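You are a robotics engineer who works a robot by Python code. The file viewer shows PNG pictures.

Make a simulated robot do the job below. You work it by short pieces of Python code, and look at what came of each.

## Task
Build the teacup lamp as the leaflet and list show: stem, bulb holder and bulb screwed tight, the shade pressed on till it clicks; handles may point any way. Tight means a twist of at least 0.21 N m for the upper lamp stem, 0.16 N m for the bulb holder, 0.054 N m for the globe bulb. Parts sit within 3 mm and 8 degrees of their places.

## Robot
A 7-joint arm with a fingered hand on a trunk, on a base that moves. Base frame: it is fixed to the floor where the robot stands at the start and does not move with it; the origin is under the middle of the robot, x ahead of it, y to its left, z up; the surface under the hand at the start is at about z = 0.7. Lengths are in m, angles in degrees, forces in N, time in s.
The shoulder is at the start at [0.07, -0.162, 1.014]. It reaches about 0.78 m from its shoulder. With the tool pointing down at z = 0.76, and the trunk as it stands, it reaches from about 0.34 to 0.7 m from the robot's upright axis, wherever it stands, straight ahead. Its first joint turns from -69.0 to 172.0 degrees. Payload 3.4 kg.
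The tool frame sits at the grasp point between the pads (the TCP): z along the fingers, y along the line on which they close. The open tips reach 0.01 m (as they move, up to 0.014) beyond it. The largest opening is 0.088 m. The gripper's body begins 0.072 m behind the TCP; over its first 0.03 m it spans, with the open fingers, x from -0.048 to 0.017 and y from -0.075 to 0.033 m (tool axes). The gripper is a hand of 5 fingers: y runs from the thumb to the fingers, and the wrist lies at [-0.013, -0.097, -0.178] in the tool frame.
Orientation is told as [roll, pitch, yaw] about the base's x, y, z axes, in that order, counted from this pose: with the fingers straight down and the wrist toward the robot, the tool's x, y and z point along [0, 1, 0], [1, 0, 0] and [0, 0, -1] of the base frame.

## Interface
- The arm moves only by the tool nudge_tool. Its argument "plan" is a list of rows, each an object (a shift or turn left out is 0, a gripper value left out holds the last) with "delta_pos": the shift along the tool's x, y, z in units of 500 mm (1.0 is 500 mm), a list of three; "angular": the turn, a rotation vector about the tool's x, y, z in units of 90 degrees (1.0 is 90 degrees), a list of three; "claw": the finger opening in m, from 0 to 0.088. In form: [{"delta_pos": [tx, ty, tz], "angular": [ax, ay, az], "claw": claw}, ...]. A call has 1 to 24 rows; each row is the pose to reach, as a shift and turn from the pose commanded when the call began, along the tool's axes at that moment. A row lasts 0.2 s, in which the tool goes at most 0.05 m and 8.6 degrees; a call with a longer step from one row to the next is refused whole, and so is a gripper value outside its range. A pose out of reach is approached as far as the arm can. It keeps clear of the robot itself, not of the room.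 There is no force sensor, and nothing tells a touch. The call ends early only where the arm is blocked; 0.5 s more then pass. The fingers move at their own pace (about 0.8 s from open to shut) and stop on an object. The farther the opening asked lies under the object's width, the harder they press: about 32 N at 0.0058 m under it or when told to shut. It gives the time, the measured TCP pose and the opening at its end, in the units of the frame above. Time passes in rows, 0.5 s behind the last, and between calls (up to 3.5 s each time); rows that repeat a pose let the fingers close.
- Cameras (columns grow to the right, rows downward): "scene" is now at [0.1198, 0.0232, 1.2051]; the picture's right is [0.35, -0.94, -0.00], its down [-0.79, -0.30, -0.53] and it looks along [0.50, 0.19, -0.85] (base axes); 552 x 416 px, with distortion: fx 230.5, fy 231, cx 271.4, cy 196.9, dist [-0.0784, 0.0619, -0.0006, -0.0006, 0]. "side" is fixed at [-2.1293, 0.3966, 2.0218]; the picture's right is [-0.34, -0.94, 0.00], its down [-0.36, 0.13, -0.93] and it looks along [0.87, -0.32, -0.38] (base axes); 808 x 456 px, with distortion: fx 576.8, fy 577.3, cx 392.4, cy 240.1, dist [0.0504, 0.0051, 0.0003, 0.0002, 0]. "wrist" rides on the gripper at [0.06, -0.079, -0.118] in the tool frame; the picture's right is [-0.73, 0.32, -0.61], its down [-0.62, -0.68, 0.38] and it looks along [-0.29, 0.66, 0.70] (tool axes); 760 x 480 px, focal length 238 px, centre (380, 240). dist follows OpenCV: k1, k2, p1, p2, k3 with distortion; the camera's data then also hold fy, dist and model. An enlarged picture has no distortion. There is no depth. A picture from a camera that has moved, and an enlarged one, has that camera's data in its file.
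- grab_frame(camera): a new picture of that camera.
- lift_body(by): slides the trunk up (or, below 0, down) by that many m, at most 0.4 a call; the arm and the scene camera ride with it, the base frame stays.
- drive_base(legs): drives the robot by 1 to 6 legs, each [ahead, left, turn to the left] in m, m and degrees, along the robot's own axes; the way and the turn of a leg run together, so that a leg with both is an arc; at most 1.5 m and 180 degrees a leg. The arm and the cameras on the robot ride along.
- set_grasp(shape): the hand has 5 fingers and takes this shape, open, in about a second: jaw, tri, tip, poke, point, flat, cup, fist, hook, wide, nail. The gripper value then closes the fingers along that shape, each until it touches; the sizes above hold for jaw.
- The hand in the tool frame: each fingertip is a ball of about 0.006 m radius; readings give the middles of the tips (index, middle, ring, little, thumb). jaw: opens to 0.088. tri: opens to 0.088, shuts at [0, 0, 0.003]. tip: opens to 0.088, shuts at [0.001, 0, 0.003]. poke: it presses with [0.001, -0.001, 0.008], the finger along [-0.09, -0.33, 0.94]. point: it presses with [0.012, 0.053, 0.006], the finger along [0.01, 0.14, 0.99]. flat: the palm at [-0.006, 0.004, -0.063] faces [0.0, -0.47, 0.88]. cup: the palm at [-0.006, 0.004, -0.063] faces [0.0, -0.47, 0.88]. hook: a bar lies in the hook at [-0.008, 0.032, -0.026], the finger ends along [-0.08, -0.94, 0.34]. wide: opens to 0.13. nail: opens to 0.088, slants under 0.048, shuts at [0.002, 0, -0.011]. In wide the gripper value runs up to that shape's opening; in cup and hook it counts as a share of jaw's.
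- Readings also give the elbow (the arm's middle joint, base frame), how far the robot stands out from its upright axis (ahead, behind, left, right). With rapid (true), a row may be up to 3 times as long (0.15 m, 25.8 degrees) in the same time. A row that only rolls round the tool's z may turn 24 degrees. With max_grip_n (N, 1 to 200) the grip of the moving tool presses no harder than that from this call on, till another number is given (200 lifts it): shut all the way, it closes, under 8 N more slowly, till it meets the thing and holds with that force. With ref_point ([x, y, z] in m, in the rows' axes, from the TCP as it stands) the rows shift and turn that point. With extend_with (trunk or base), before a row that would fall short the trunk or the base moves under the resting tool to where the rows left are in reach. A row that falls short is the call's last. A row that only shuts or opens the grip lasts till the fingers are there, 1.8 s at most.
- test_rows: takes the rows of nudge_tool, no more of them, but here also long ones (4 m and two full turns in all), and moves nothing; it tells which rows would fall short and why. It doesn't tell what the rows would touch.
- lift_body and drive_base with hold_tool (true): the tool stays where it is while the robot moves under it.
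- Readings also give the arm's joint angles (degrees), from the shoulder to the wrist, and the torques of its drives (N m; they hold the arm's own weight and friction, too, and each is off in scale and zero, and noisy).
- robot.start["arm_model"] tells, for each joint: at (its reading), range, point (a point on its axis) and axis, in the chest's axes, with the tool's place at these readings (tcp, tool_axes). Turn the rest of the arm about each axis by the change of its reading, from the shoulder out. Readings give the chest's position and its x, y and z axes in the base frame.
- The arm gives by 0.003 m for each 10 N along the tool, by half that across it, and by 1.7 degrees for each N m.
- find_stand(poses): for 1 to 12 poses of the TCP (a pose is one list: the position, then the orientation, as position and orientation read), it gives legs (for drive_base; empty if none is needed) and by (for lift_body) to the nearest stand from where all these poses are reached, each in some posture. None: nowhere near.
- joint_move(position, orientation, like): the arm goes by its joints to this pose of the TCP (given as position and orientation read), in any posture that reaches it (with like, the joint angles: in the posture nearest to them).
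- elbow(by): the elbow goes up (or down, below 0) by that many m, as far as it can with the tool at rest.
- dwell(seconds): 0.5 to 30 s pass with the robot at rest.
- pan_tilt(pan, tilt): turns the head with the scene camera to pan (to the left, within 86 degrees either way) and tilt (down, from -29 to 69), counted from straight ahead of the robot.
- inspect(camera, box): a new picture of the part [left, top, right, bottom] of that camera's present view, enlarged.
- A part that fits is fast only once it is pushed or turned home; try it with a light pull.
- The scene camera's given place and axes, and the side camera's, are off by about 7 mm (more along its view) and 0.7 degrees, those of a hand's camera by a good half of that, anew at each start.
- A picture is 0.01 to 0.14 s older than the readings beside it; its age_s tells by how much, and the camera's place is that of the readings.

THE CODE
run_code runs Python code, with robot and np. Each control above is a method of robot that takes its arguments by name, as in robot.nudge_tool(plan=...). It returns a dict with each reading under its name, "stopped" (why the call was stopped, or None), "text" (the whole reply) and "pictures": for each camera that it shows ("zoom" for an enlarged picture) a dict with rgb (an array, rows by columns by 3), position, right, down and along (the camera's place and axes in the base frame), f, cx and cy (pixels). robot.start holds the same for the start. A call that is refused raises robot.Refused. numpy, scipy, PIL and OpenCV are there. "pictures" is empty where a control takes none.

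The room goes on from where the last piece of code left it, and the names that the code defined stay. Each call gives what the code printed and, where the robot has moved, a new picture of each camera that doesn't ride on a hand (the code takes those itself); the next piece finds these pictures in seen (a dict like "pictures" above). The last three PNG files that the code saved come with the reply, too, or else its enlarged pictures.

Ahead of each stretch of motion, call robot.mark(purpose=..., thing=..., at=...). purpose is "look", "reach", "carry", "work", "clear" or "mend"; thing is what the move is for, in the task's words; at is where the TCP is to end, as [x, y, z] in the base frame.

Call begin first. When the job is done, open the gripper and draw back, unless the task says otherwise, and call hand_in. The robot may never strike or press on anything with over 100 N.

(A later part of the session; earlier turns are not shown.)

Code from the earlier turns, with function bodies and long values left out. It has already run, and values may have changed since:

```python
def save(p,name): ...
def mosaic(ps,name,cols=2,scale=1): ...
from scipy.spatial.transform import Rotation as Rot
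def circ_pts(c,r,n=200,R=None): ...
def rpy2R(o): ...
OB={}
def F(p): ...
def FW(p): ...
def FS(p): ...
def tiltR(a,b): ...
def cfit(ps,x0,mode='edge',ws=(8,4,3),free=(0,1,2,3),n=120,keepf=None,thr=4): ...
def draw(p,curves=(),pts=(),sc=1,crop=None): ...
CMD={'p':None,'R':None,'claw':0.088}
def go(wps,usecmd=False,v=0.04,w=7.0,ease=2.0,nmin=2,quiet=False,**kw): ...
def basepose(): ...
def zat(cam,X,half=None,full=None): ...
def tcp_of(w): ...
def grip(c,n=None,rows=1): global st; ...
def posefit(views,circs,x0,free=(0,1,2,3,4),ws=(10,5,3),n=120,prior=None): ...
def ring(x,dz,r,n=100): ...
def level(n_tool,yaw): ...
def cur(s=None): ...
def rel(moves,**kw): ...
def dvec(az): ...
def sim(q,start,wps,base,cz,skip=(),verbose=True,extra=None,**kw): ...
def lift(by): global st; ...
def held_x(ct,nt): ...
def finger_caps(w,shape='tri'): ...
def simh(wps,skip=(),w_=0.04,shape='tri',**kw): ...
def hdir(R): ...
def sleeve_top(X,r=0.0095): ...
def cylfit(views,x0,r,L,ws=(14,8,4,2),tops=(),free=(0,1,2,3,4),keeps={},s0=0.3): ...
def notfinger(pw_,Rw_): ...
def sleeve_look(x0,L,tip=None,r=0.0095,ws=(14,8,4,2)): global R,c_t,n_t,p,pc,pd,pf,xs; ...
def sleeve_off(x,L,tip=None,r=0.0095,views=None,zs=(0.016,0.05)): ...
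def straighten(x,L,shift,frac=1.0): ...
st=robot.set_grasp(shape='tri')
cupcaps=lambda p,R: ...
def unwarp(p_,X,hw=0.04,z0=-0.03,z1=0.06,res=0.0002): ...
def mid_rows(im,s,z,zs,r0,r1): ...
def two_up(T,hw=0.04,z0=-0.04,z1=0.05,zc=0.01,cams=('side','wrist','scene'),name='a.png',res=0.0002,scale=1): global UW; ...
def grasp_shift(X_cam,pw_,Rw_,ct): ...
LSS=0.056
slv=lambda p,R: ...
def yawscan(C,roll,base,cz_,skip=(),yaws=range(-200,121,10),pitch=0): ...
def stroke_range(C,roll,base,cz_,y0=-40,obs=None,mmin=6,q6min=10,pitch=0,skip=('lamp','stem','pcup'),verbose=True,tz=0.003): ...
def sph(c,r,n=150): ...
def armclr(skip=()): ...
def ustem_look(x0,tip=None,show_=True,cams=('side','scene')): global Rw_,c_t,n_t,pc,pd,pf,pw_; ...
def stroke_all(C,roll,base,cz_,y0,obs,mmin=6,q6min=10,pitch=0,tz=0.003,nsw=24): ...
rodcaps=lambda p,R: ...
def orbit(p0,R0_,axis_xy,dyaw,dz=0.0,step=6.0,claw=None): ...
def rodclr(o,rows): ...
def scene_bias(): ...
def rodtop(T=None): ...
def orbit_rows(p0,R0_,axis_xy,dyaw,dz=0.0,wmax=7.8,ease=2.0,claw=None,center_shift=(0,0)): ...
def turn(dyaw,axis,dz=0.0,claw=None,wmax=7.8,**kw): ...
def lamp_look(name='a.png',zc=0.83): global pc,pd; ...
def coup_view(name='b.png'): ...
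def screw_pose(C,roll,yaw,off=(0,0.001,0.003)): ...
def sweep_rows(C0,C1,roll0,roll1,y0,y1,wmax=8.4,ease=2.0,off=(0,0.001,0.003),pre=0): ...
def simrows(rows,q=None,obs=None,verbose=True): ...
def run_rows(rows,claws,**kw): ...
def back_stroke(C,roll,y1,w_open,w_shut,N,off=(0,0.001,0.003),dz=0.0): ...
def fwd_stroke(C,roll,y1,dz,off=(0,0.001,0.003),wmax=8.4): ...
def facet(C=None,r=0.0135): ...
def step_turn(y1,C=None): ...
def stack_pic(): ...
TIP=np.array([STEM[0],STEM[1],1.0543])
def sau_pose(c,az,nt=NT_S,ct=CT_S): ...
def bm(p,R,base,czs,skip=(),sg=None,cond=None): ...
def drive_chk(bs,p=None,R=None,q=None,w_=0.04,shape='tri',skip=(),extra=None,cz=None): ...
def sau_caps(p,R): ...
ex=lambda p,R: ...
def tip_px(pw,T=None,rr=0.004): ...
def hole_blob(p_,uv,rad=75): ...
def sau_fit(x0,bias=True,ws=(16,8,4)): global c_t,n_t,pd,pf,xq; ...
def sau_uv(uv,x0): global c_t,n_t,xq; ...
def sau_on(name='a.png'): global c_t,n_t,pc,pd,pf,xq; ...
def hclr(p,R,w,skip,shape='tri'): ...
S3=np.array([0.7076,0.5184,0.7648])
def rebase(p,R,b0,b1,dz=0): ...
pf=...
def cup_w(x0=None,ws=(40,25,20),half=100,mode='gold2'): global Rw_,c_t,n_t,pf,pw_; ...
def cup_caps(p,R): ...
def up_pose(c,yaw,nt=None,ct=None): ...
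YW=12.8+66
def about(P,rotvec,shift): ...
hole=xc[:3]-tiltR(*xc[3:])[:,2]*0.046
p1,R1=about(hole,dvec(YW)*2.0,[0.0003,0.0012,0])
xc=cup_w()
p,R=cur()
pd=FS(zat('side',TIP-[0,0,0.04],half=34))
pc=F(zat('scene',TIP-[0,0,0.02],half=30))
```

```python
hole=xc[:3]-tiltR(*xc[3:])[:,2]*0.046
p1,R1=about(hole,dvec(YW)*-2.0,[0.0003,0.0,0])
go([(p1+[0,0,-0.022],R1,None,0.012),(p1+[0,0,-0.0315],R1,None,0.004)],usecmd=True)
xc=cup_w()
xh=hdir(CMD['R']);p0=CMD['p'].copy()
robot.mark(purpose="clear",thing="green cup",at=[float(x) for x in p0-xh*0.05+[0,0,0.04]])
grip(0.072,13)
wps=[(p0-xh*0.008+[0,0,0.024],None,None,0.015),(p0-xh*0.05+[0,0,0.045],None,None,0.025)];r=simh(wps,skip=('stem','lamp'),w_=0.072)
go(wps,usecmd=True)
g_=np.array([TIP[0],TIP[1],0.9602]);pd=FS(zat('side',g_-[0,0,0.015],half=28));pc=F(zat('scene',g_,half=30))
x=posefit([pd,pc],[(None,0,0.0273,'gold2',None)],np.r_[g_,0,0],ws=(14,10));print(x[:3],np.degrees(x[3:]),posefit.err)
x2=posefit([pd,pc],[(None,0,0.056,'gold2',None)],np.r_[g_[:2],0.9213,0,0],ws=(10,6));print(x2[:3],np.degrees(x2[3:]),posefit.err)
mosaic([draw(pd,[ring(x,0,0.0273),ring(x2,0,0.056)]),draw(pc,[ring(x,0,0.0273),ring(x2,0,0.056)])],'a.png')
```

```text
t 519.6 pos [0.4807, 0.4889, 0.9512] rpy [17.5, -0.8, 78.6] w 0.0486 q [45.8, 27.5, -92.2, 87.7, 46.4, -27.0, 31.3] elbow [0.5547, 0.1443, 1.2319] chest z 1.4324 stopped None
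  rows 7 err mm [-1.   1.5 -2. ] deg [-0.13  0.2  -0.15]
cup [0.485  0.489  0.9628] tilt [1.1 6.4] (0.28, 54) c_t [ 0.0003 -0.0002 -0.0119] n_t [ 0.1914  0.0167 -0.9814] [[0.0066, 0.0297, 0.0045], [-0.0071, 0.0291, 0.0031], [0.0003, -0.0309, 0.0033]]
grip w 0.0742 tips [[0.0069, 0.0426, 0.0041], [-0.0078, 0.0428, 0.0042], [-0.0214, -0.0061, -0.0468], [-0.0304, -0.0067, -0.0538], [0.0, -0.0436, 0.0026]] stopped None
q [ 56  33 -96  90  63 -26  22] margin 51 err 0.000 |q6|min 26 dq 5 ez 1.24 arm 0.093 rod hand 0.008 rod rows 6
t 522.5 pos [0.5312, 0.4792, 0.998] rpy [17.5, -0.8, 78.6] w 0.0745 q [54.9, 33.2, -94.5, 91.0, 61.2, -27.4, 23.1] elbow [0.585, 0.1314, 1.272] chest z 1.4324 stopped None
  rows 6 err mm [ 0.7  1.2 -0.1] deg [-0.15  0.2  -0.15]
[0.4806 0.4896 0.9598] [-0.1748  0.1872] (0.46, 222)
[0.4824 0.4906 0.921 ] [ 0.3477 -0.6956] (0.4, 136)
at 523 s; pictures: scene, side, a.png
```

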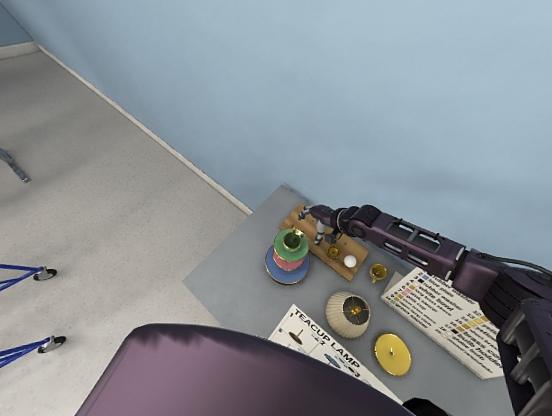

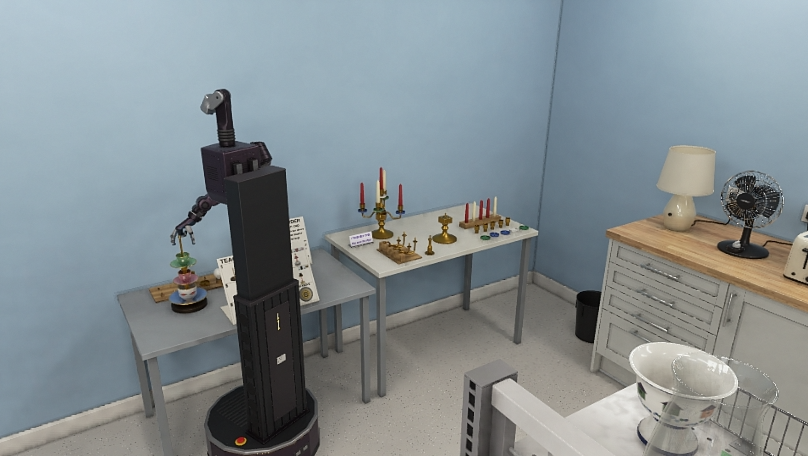

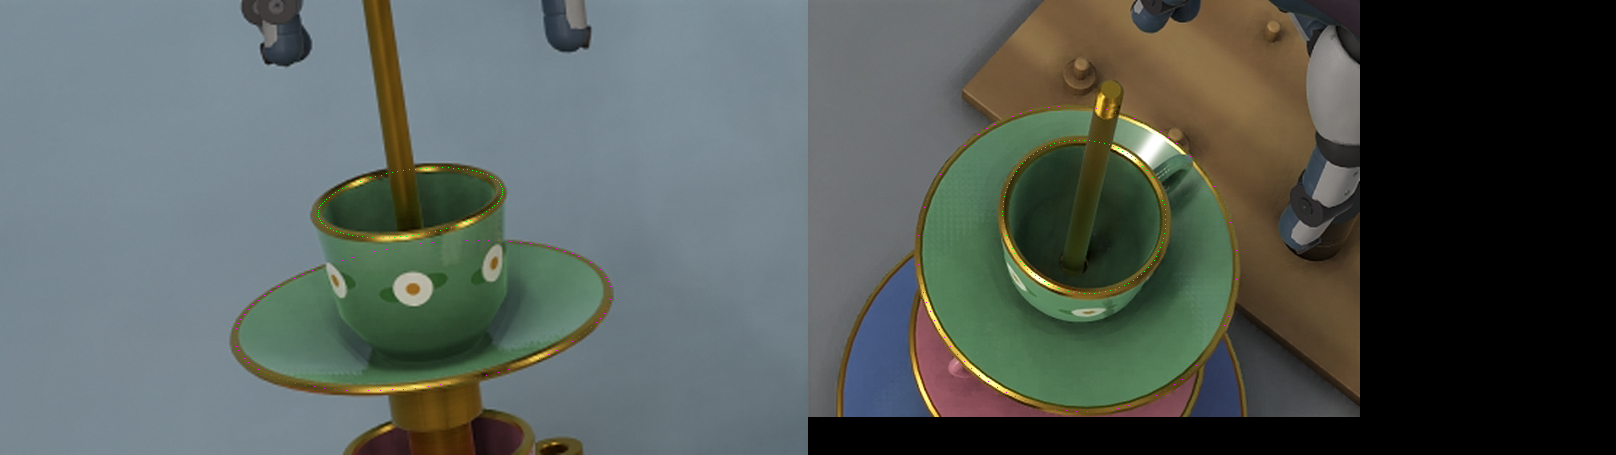

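```python
cx_=np.array([TIP[0],TIP[1],0.])
OB['gcupL']=np.vstack([circ_pts(cx_+[0,0,z],0.0295,30) for z in(0.935,0.95,0.962)]+[np.array([cx_+[r_,0,z] for r_ in(0.035,0.045,0.052) for z in(0.935,0.947,0.957)])])
b,cz=basepose();CTS=np.array([0.0003,0.0012,-0.0068])
for yr in(15,30,45,60):
  for CZ in(1.18,1.22):
    Rs=rpy2R([2,0,12.8+yr]);pg=S3-Rs@CTS;ph=pg+[0,0,0.03];dz=cz-CZ
    wps=[(np.array([0.60,0.49,1.03]),rpy2R([10,0,(78+12.8+yr)/2])),(ph+[0,0,dz],Rs)];print(yr,CZ,end=' ')
    r=simh(wps,w_=0.04,skip=('stem','lamp'));print('       ',end='');sim(r['q'],(ph,Rs),[(pg,Rs),(pg+[0,0,0.05],Rs)],b,CZ,skip=('s3',),extra=finger_caps(0.036))
```

```text
15 1.18 q [ 56  19 -76  70  27 -60  66] margin 21 err 0.000 |q6|min 27 dq 9 ez 1.26 arm 0.114 wall hand 0.023 wall rows 10
       q [ 58  20 -75  73  28 -63  66] margin 18 err 0.000 |q6|min 58 dq 3 ez 1.01 arm 0.052 gsau hand 0.023 wall rows 5
15 1.22 q [ 53  16 -77  62  24 -54  66] margin 27 err 0.000 |q6|min 27 dq 9 ez 1.26 arm 0.114 wall hand 0.024 wall rows 10
       q [ 55  18 -76  66  25 -57  66] margin 24 err 0.000 |q6|min 51 dq 4 ez 1.04 arm 0.052 gsau hand 0.023 wall rows 5
30 1.18 q [ 60  22 -81  69  38 -49  51] margin 32 err 0.000 |q6|min 27 dq 8 ez 1.27 arm 0.098 wall hand 0.024 wall rows 8
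       q [ 61  24 -81  73  39 -52  52] margin 29 err 0.000 |q6|min 47 dq 3 ez 1.03 arm 0.074 gsau hand 0.023 wall rows 5
30 1.22 q [ 56  19 -82  61  36 -43  50] margin 37 err 0.000 |q6|min 27 dq 10 ez 1.27 arm 0.099 wall hand 0.024 wall rows 8
       q [ 58  21 -81  66  36 -46  51] margin 35 err 0.000 |q6|min 40 dq 4 ez 1.05 arm 0.074 gsau hand 0.023 wall rows 5
45 1.18 q [ 64  24 -88  66  55 -38  30] margin 43 err 0.000 |q6|min 27 dq 8 ez 1.28 arm 0.080 wall hand 0.021 wall rows 7
       q [ 66  25 -88  70  55 -40  31] margin 41 err 0.000 |q6|min 36 dq 4 ez 1.05 arm 0.079 wall hand 0.021 wall rows 5
45 1.22 q [ 61  20 -89  57  56 -32  27] margin 43 err 0.000 |q6|min 27 dq 10 ez 1.28 arm 0.080 wall hand 0.021 wall rows 7
       q [ 62  22 -89  62  55 -35  29] margin 41 err 0.000 |q6|min 29 dq 5 ez 1.07 arm 0.079 wall hand 0.021 wall rows 5
60 1.18 q [ 67  23 -93  59  82 -32  -3] margin 46 err 0.000 |q6|min 27 dq 9 ez 1.28 arm 0.057 wall hand 0.020 wall rows 7
       q [ 69  25 -94  63  81 -34   0] margin 45 err 0.000 |q6|min 31 dq 4 ez 1.06 arm 0.056 wall hand 0.020 wall rows 5
60 1.22 q [ 63  19 -92  49  88 -29 -13] margin 42 err 0.000 |q6|min 27 dq 12 ez 1.28 arm 0.057 wall hand 0.021 wall rows 7
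       q [ 65  21 -94  55  85 -30  -7] margin 40 err 0.000 |q6|min 28 dq 6 ez 1.07 arm 0.056 wall hand 0.020 wall rows 5
at 523 s; pictures: none, as the robot has not moved
```

```python
CZ=1.23;YS=12.8+42;Rs=rpy2R([2,0,YS]);pg=S3-Rs@CTS;ph=pg+[0,0,0.028];dz=cz-CZ
wps=[(np.array([0.60,0.49,1.015]),rpy2R([10,0,(78+YS)/2]),0.055),(ph+[0,0,dz],Rs,0.038)]
r=simh(wps,w_=0.05,skip=('stem','lamp'))
robot.mark(purpose="reach",thing="short brass sleeve",at=[float(x) for x in pg])
if r['m']>10 and r['hand'][0]>0.01:
    go(wps,usecmd=True);lift(-dz);print(armclr())
    x,pf,pw_,Rw_=sleeve_top(S3);sh=grasp_shift(x[:3],pw_,Rw_,CTS);print(x[:3],x[:3]-S3,cfit.err,'shift',sh*1e3,'cmd-act',(CMD['p']-pw_)*1e3)
    pc=F(zat('scene',S3,half=26));mosaic([draw(pf,[circ_pts(x[:3],0.0095)]),draw(pc,[circ_pts(S3,0.0095,30)])],'a.png')
```

```text
q [ 59  19 -88  55  52 -32  31] margin 42 err 0.000 |q6|min 27 dq 10 ez 1.28 arm 0.083 wall hand 0.026 wall rows 7
t 524.4 pos [0.7075, 0.5168, 0.9842] rpy [2.0, 0.2, 54.8] w 0.0358 q [58.4, 19.5, -87.5, 56.9, 50.2, -33.1, 32.0] elbow [0.5762, 0.2066, 1.274] chest z 1.4311 stopped None
  rows 7 err mm [ 0.7 -0.5 -3.8] deg [-0.22  0.13  0.03]
t 527.4 pos [0.7062, 0.5176, 0.783] rpy [2.0, 0.1, 54.8] w 0.0369 q [58.8, 19.5, -88.8, 56.9, 50.3, -32.5, 33.0] elbow [0.5742, 0.2083, 1.0736] chest z 1.2297 stopped None
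(np.float64(0.08689813323611485), 'wall', 1)
[0.7088 0.5189 0.7643] [ 0.0012  0.0005 -0.0005] (0.15127393232306877, 120) shift [  0.3181   0.3768 -26.0285] cmd-act [-0.9243 -0.0868  2.4329]
at 527 s; pictures: scene, side, a.png
```

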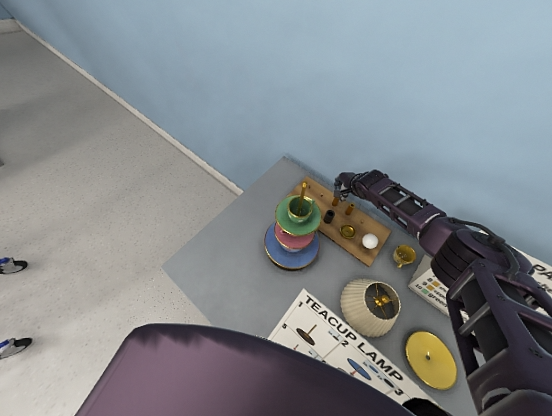

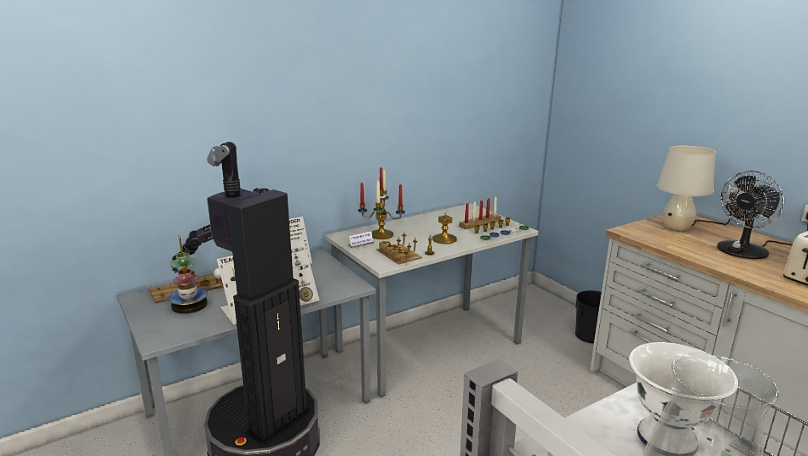

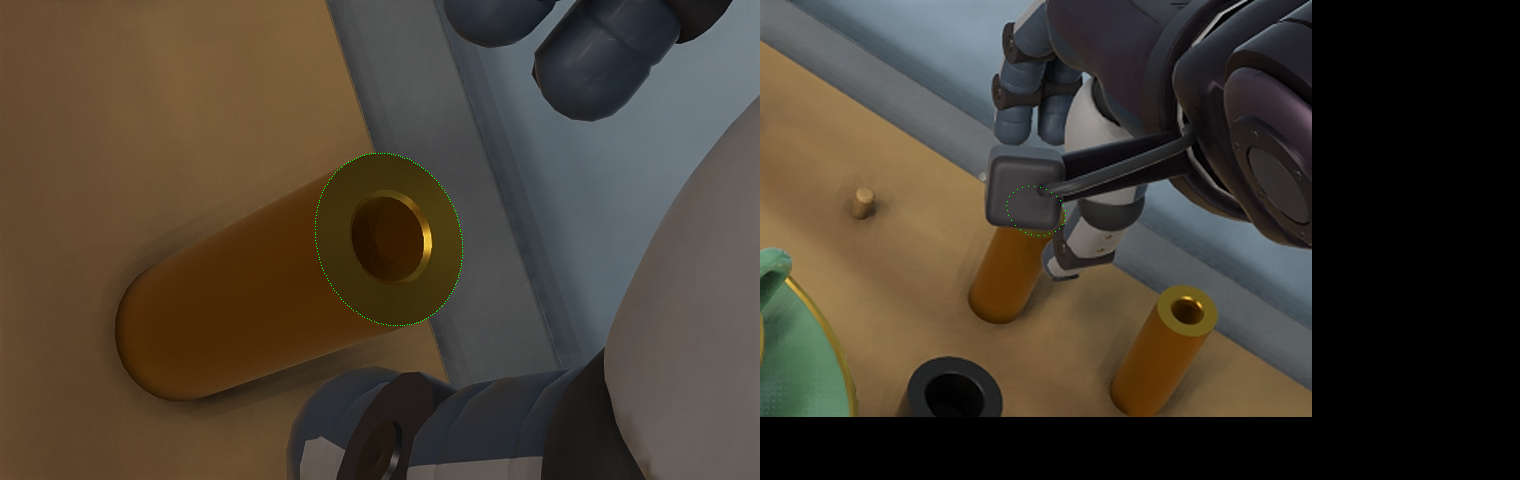

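```python
go([(CMD['p']+sh,None,0.028)],usecmd=True,v=0.012)
x,pf,pw_,Rw_=sleeve_top(S3);sh=grasp_shift(x[:3],pw_,Rw_,CTS);print(x[:3],cfit.err,'shift',sh*1e3,'in tool',Rw_.T@(x[:3]-pw_),st['fingertips']);save({'rgb':draw(pf,[circ_pts(x[:3],0.0095)])},'a.png')
```

```text
t 528.8 pos [0.7063, 0.5174, 0.7566] rpy [2.0, 0.3, 54.8] w 0.0282 q [56.5, 16.0, -89.0, 48.8, 53.2, -28.0, 28.2] elbow [0.5623, 0.2218, 1.0631] chest z 1.2297 stopped None
  rows 5 err mm [-0.2 -0.3 -3.6] deg [-0.22  0.13  0.02]
[0.7089 0.5187 0.7642] (0.19577671334188346, 120) shift [0.4438 0.0327 1.2618] in tool [-0.      0.0015 -0.0081] [[0.0065, 0.0199, 0.0039], [-0.0062, 0.0203, 0.0028], [-0.0203, -0.0056, -0.0465], [-0.0304, -0.0065, -0.052], [-0.0002, -0.0209, 0.0033]]
at 529 s; pictures: scene, side, a.png
```

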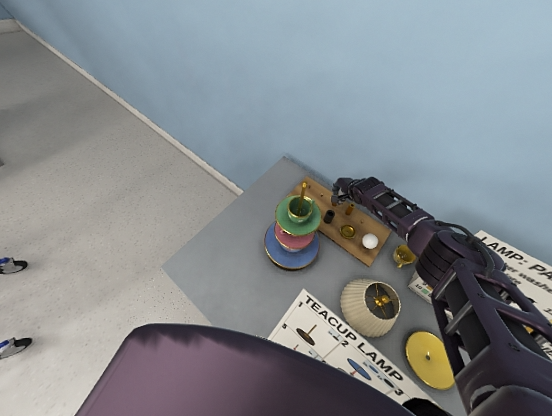

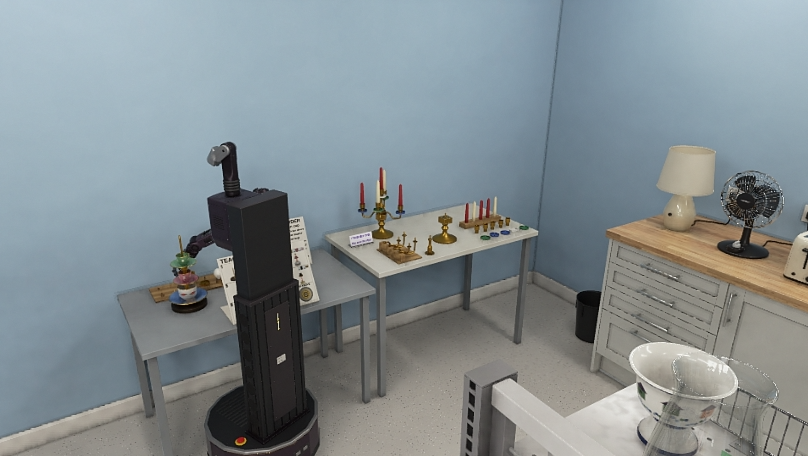

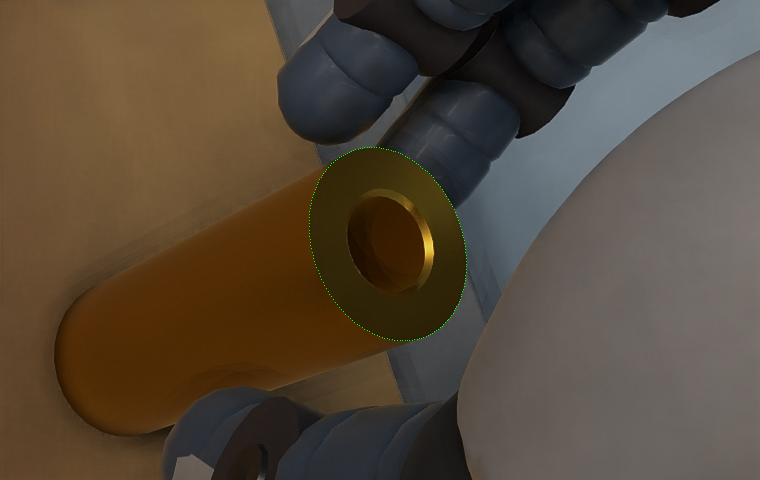

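```python
grip(0.0135,12)
robot.mark(purpose="carry",thing="short brass sleeve",at=[float(TIP[0]),float(TIP[1]),0.966])
rel([[0,0,0.018],[-0.004,-0.004,0.05]],v=0.012)
c_t=np.array([0,0.0012,-0.0081]);n_t=Rs.T@np.array([0,0,1.])
def sl_w(ws=(28,16,8,4,2),r=0.0095,L=LSS):
    global pf,c_t,n_t,pw_,Rw_
    x0=held_x(c_t,n_t);n=tiltR(*x0[3:])[:,2];z=zat('wrist',x0[:3]-n*0.025,half=75);pf=FW(z);pw_,Rw_=tcp_of(z);x0[:3]+=pw_-cur()[0]
    x=cylfit([pf],x0,r,L,tops=(0,),keeps={0:notfinger(pw_,Rw_)},ws=ws);c_t=Rw_.T@(x[:3]-pw_);n_t=Rw_.T@tiltR(*x[3:])[:,2]
    print('top',x[:3],'tilt',np.degrees(x[3:]).round(1),cylfit.err,'c_t',c_t,'n_t',n_t,np.array(st['fingertips'])[[0,1,4]].tolist());return x
xs=sl_w();save({'rgb':draw(pf,[ring(xs,0,0.0095,50),ring(xs,-LSS,0.0095,50)])},'a.png')
```

```text
grip w 0.0163 tips [[0.0074, 0.0135, 0.0028], [-0.0066, 0.0136, 0.0022], [-0.0207, -0.0057, -0.0492], [-0.0298, -0.0067, -0.054], [0.001, -0.0116, 0.0024]] stopped None
t 531.9 pos [0.7033, 0.5151, 0.8054] rpy [2.1, 0.1, 54.8] w 0.0144 q [59.7, 22.7, -86.8, 64.5, 47.6, -37.3, 35.9] elbow [0.5858, 0.197, 1.0816] chest z 1.2296 stopped None
  rows 7 err mm [-0.2  1.4 -3.9] deg [-0.12  0.14  0.03]
top [0.7055 0.5176 0.8144] tilt [-2.2  0.5] (0.18, 102) c_t [-0.0005  0.0034 -0.0077] n_t [ 0.0507  0.0319 -0.9982] [[0.0083, 0.0128, 0.0035], [-0.0086, 0.014, 0.0029], [0.0005, -0.012, 0.0021]]
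at 532 s; pictures: scene, side, a.png
```

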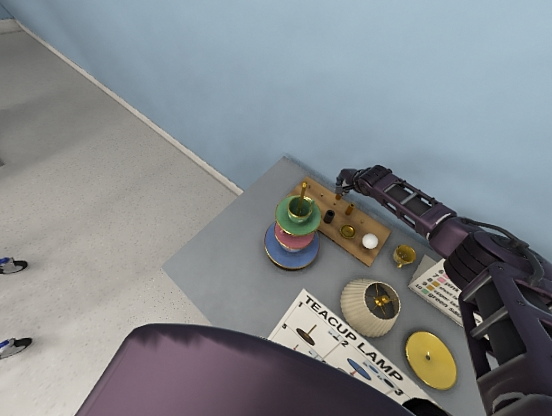

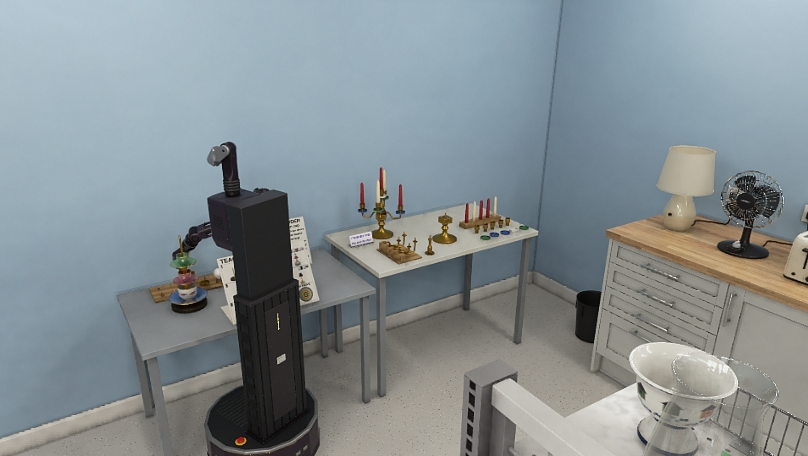

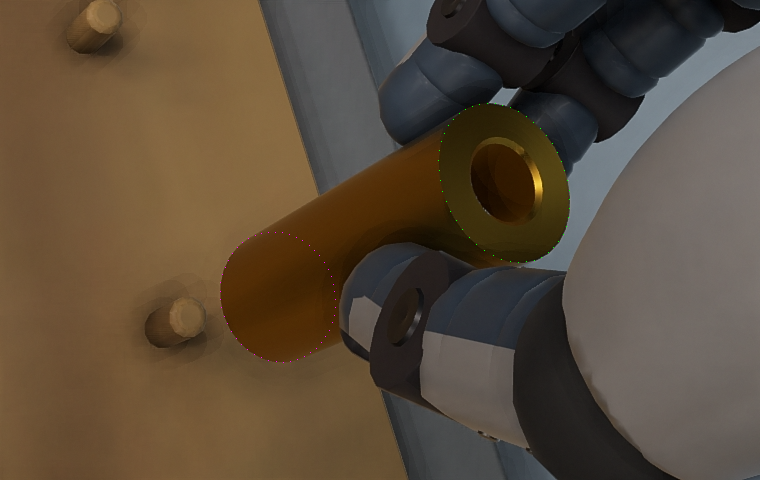

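```python
OB.pop('s3',None)
sl_caps=lambda p,R:[(p+R@c_t,p+R@(c_t-n_t*(LSS-0.009)),0.0095)]
b,cz=basepose();CZ=1.432;lift(CZ-cz);xs=sl_w();YW=12.8+68
tg=up_pose(TIP+[0,0,LSS+0.006],YW);p0=CMD['p']
wps=[(np.array([0.60,0.50,1.105]),level(n_t,(YS+YW)/2+5)),(tg[0]+[0.035,0.003,0.012],tg[1]),tg+(None,0.02)]
b,cz=basepose();r=sim(st['joint angles'],(CMD['p'],CMD['R']),wps,b,cz,extra=lambda p,R:finger_caps(0.015)(p,R)+sl_caps(p,R))
if r['m']>10 and r['hand'][0]>0.004:
    go(wps,usecmd=True);xs=sl_w();xw_,xs,xf=sleeve_look(xs,LSS,tip=TIP);o=sleeve_off(xs,LSS,tip=TIP);two_up(TIP,hw=0.025,z0=-0.03,z1=0.05,zc=0.015,res=0.000125,name='b.png')
```

```text
t 535.0 pos [0.7034, 0.5137, 1.0072] rpy [2.1, 0.2, 54.8] w 0.0145 q [60.7, 22.9, -88.7, 64.8, 48.1, -36.6, 37.2] elbow [0.5848, 0.195, 1.283] chest z 1.4301 stopped None
top [0.7056 0.5174 1.0157] tilt [-0.9  0.5] (0.14, 98) c_t [-0.0006  0.003  -0.0077] n_t [ 0.0374  0.0123 -0.9992] [[0.0074, 0.013, 0.0031], [-0.0073, 0.0142, 0.0025], [0.001, -0.0108, 0.0024]]
q [ 64  31 -91 119  37 -59  49] margin 22 err 0.000 |q6|min 37 dq 10 ez 1.29 arm 0.093 wall hand 0.010 rod rows 10
t 537.6 pos [0.4805, 0.4879, 1.1035] rpy [2.1, -0.3, 80.5] w 0.0135 q [62.5, 30.9, -90.9, 119.6, 36.1, -60.7, 49.3] elbow [0.5989, 0.1528, 1.3024] chest z 1.4311 stopped None
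  rows 10 err mm [-0.3  0.4 -3.4] deg [-0.39  0.   -0.28]
top [0.4831 0.4912 1.1136] tilt [0.7 2.5] (0.15, 98) c_t [-0.0012  0.0022 -0.0069] n_t [-0.0087  0.0015 -1.    ] [[0.0074, 0.013, 0.0031], [-0.0073, 0.0142, 0.0025], [0.0014, -0.0124, 0.0033]]
wrist top [0.4831 0.4913 1.1136] tilt [0.7 2.5] bottom-tip [-1.8  1.1  3.3] (0.16, 97)
all top [0.482  0.49   1.1155] tilt [-0.3  3.3] bottom-tip [-3.8 -1.2  5.3] (0.36, 183)
fixed top [0.4835 0.4896 1.1135] tilt [0.3 4.4] bottom-tip [-3.3 -1.   3.4] (0.34, 136)
c_t [-0.0012  0.0023 -0.0068] n_t [-0.0087  0.0017 -1.    ] [[0.0074, 0.013, 0.0031], [-0.0073, 0.0142, 0.0025], [0.0014, -0.0124, 0.0033]]
wrist dir [ 0.69 -0.73  0.  ] stem -1.2 (0.23, 60) sleeve [ 0. -0.] (0.15, 30) off -0.6
side dir [ 0.04 -1.    0.  ] stem 0.1 (0.36, 55) sleeve [ 0.3 -0.2] (0.4, 60) off 0.8
scene dir [ 0.63 -0.78  0.  ] stem -0.5 (0.35, 57) sleeve [1.1 0.2] (0.28, 35) off -0.8
offset [-2.0462 -0.8315] res [-0.1599 -0.0218  0.1769]
side l [ 0.04 -1.  ] elev 20.3
wrist l [ 0.69 -0.73] elev 60.8
scene l [ 0.63 -0.78] elev 63.6
at 538 s; pictures: scene, side, a.png, b.png
```

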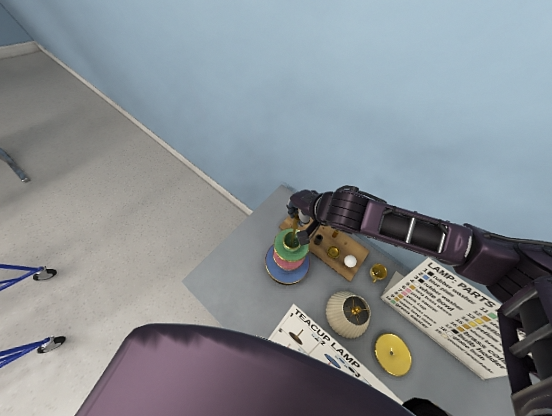

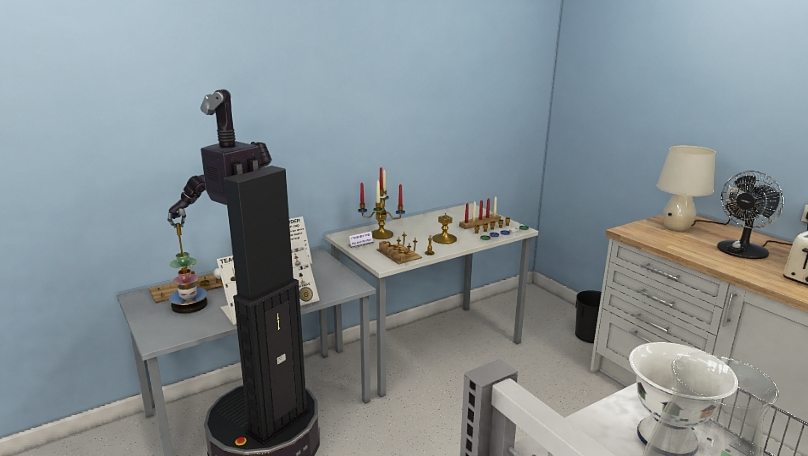

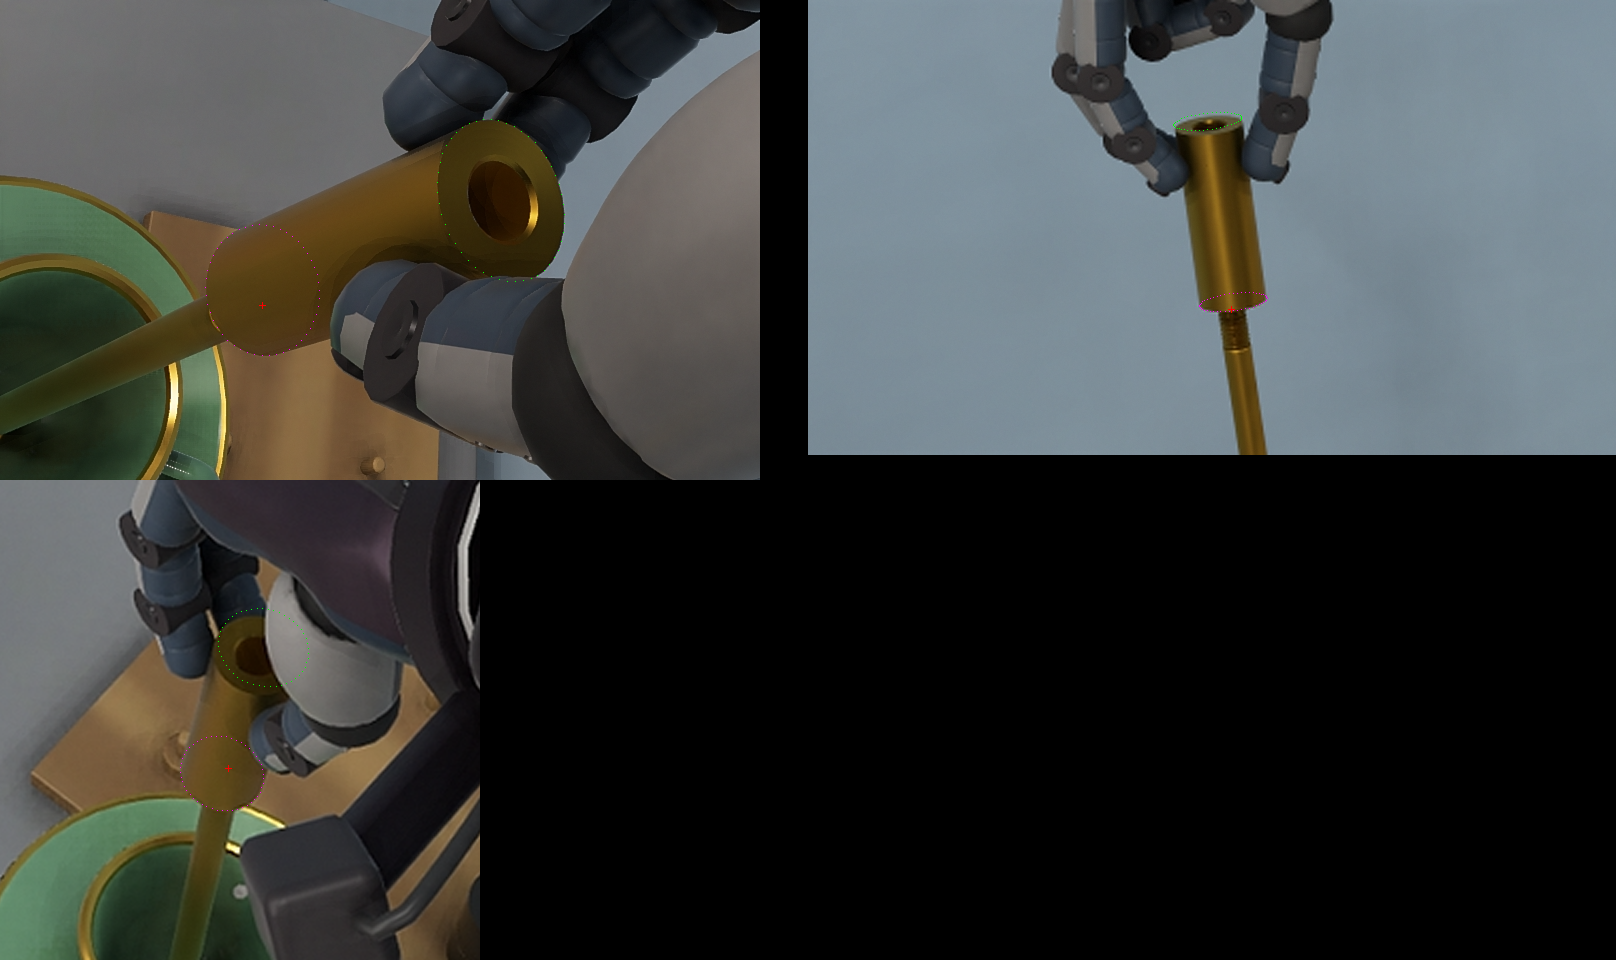

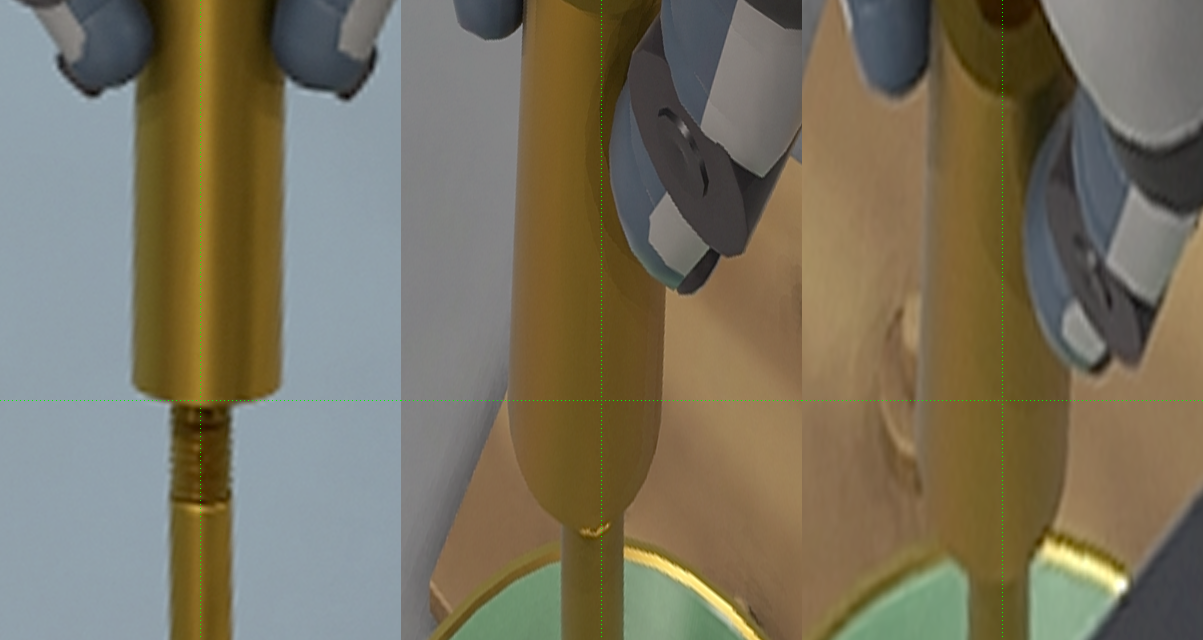

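```python
p1,R1=straighten(xw_,LSS,[-o[0],-o[1],0],0.9)
go([(p1+[0,0,-0.0005],R1,None,0.003),(p1+[0,0,-0.016],R1,None,0.004)],usecmd=True,w=3)
xs=sl_w();print(st['joint torques']);pd=FS(zat('side',TIP+[0,0,0.02],half=25));mosaic([draw(pf,[ring(xs,0,0.0095,50),ring(xs,-LSS,0.0095,50)]),draw(pd,pts=[TIP])],'a.png')
```

```text
t 539.5 pos [0.4809, 0.4902, 1.0897] rpy [-0.4, -0.3, 80.6] w 0.0147 q [60.7, 29.3, -92.0, 117.9, 32.1, -61.3, 49.4] elbow [0.5942, 0.1583, 1.2922] chest z 1.4312 stopped None
  rows 7 err mm [-1.2  1.9 -2.9] deg [-0.11 -0.12 -0.22]
top [0.4808 0.4951 1.0972] tilt [-1.5 -1.8] (0.17, 96) c_t [-0.0011  0.0027 -0.0075] n_t [ 0.0322  0.0292 -0.9991] [[0.0082, 0.0135, 0.0032], [-0.0083, 0.0141, 0.0031], [-0.0001, -0.0128, 0.0019]]
[12.15, -1.19, 4.12, 2.32, -0.19, 0.27, 0.21]
at 540 s; pictures: scene, side, a.png
```

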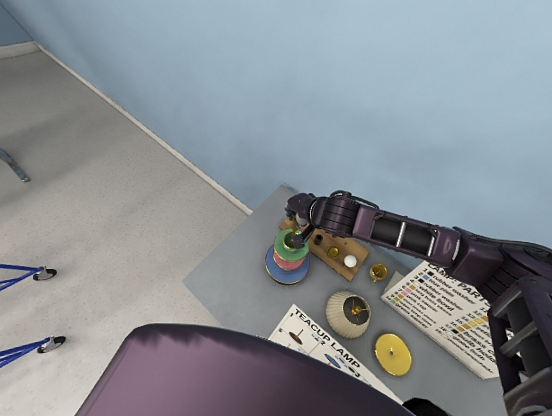

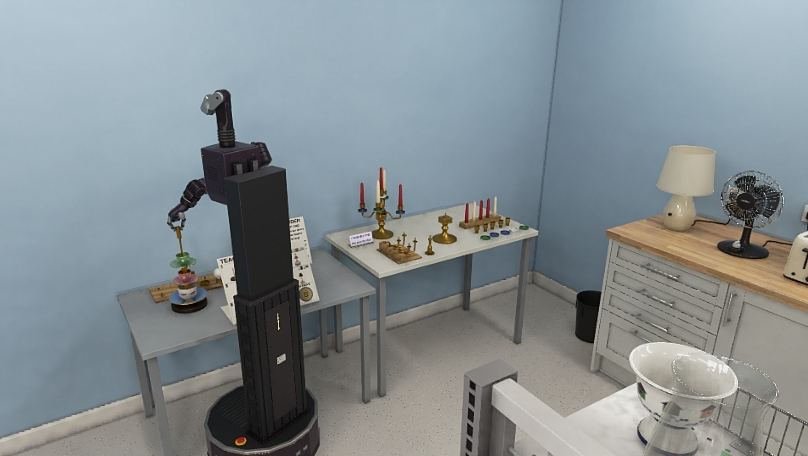

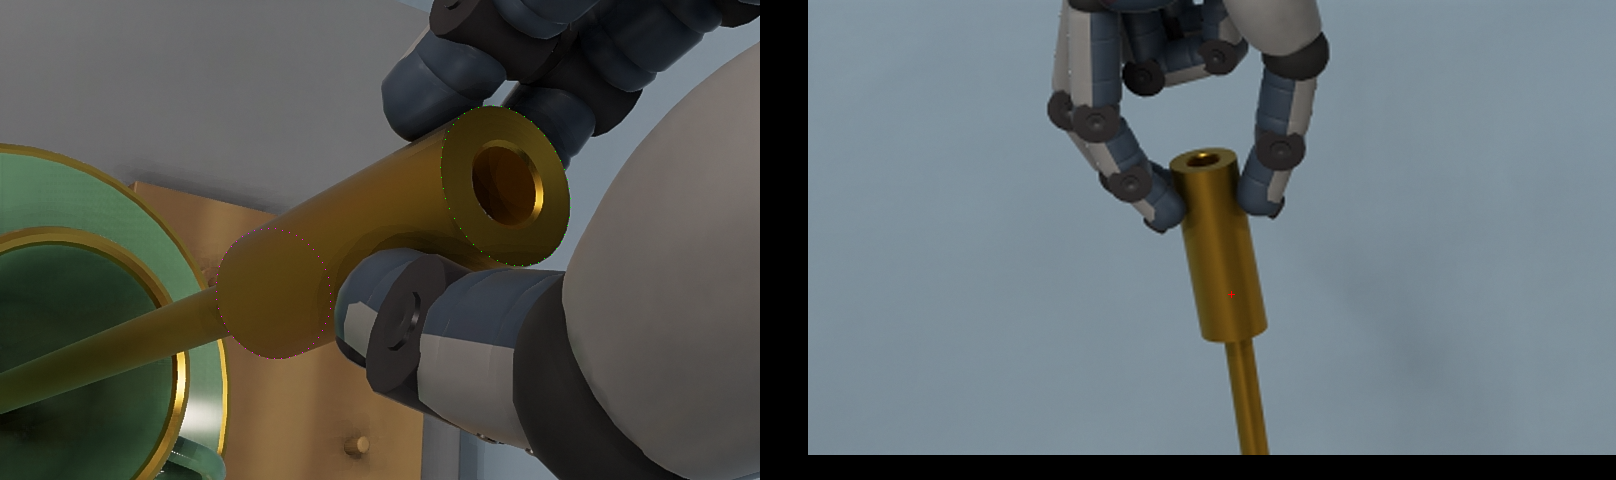

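```python
rel([([0.0014,-0.0016,-0.015]),([0.0014,-0.0012,-0.052])],v=0.014)
xs=sl_w();print(st['joint torques']);pd=FS(zat('side',TIP-[0,0,0.02],half=25));mosaic([draw(pf,[ring(xs,0,0.0095,50),ring(xs,-LSS,0.0095,50)],pts=[TIP]),draw(pd,pts=[TIP])],'a.png')
```

```text
t 541.3 pos [0.4817, 0.4892, 1.0378] rpy [-0.2, -0.4, 80.7] w 0.0142 q [54.6, 28.7, -93.7, 111.1, 26.1, -55.1, 48.2] elbow [0.5785, 0.1551, 1.2655] chest z 1.431 stopped None
  rows 6 err mm [-1.5  1.4 -2.9] deg [-0.08 -0.01 -0.12]
top [0.4745 0.4836 1.0574] tilt [ 8. -8.] (0.38, 76) c_t [ 0.0048 -0.0073 -0.0199] n_t [ 0.1114 -0.1524 -0.982 ] [[0.0074, 0.0129, 0.0032], [-0.0083, 0.0141, 0.0031], [0.0007, -0.0126, 0.002]]
[11.62, -1.07, 4.37, 2.68, -0.59, 0.13, 0.24]
at 541 s; pictures: scene, side, a.png
```

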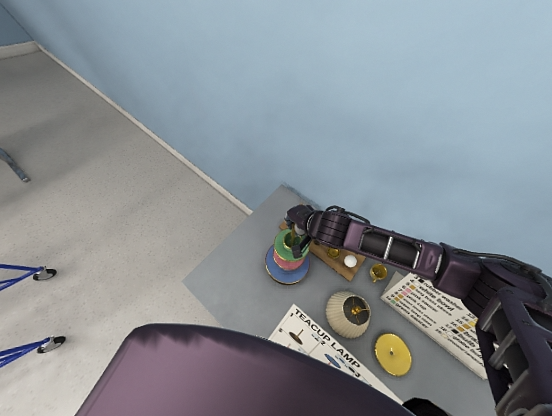

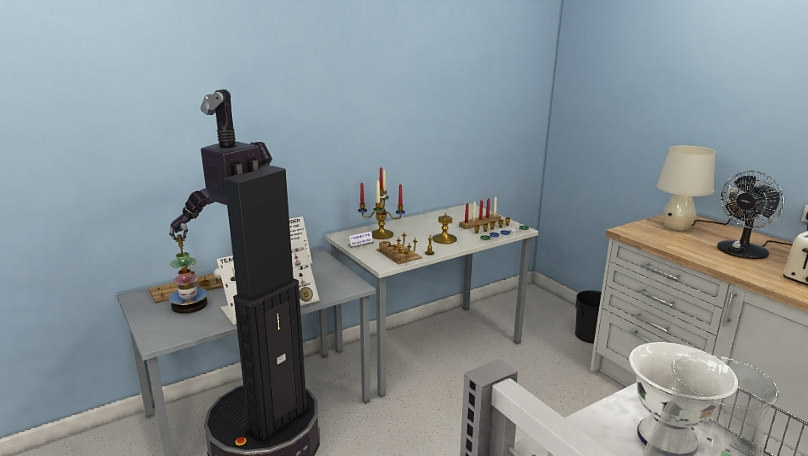

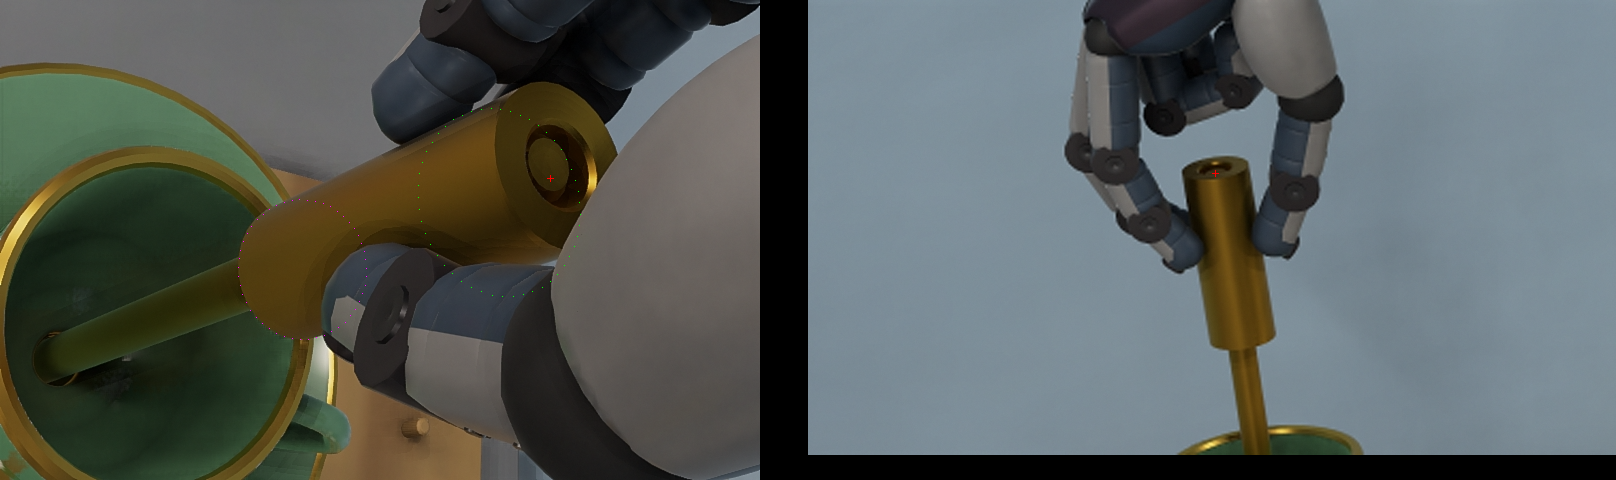

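```python
p,R=cur();c_t=R.T@(np.array([TIP[0],TIP[1]+0.001,1.055])-p);n_t=R.T@np.array([0,0,1.])
xs=sl_w(ws=(24,12,6,3,2));print('axis at pinch level',c_t+n_t*(0.003-c_t[2])/n_t[2]);print('cmd-act',(CMD['p']-p)*1e3,(CMD['p']-pw_)*1e3)
zz=FW(zat('wrist',xs[:3],half=40));two_up(TIP,hw=0.025,z0=-0.075,z1=0.012,zc=-0.03,res=0.000125,name='b.png',cams=('side','scene'))
mosaic([draw(pf,[ring(xs,0,0.0095,50),ring(xs,-LSS,0.0095,50)],pts=[TIP]),zz],'a.png');print(st['text'])
```

```text
top [0.4829 0.4927 1.0553] tilt [-0.6 -0.1] (0.19, 86) c_t [-0.0019  0.003  -0.0177] n_t [ 0.0002  0.017  -0.9999] [[0.0074, 0.0129, 0.0032], [-0.0083, 0.0141, 0.0031], [0.0007, -0.0126, 0.002]]
axis at pinch level [-0.0019  0.0026  0.003 ]
cmd-act [ 1.5116 -1.3503  2.8842] [ 2.0878 -1.8232  2.9821]
side l [ 0.04 -1.  ] elev 20.3
scene l [ 0.62 -0.78] elev 63.6
time: 541.3
position: [0.4817, 0.4892, 1.0378]
orientation: [-0.2, -0.4, 80.7]
grip_width: 0.0142
shape: tri
fingertips: [[0.0074, 0.0129, 0.0032], [-0.0083, 0.0141, 0.0031], [-0.0212, -0.0038, -0.0515], [-0.0307, -0.0067, -0.0567], [0.0007, -0.0126, 0.002]]
joint angles: [54.6, 28.7, -93.7, 111.1, 26.1, -55.1, 48.2]
joint torques: [11.62, -1.07, 4.37, 2.68, -0.59, 0.13, 0.24]
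elbow: [0.5785, 0.1551, 1.2655]
joints allow a turn about the tool's z of: [30.0, -40.0]
trunk travel left (down, up): [-0.917, 0.023]
robot x, y, heading: [0.1701, 0.2285, 32.7]
stands out: [0.451, 0.261, 0.261, 0.344]
chest position: [0.172, 0.2307, 1.431]
chest axes: [[0.8403, 0.5421, -0.0005], [-0.5421, 0.8403, 0.001], [0.0009, -0.0006, 1.0]]
head pan, tilt: [20.6, 57.7]
at 541 s; pictures: b.png, a.png
```

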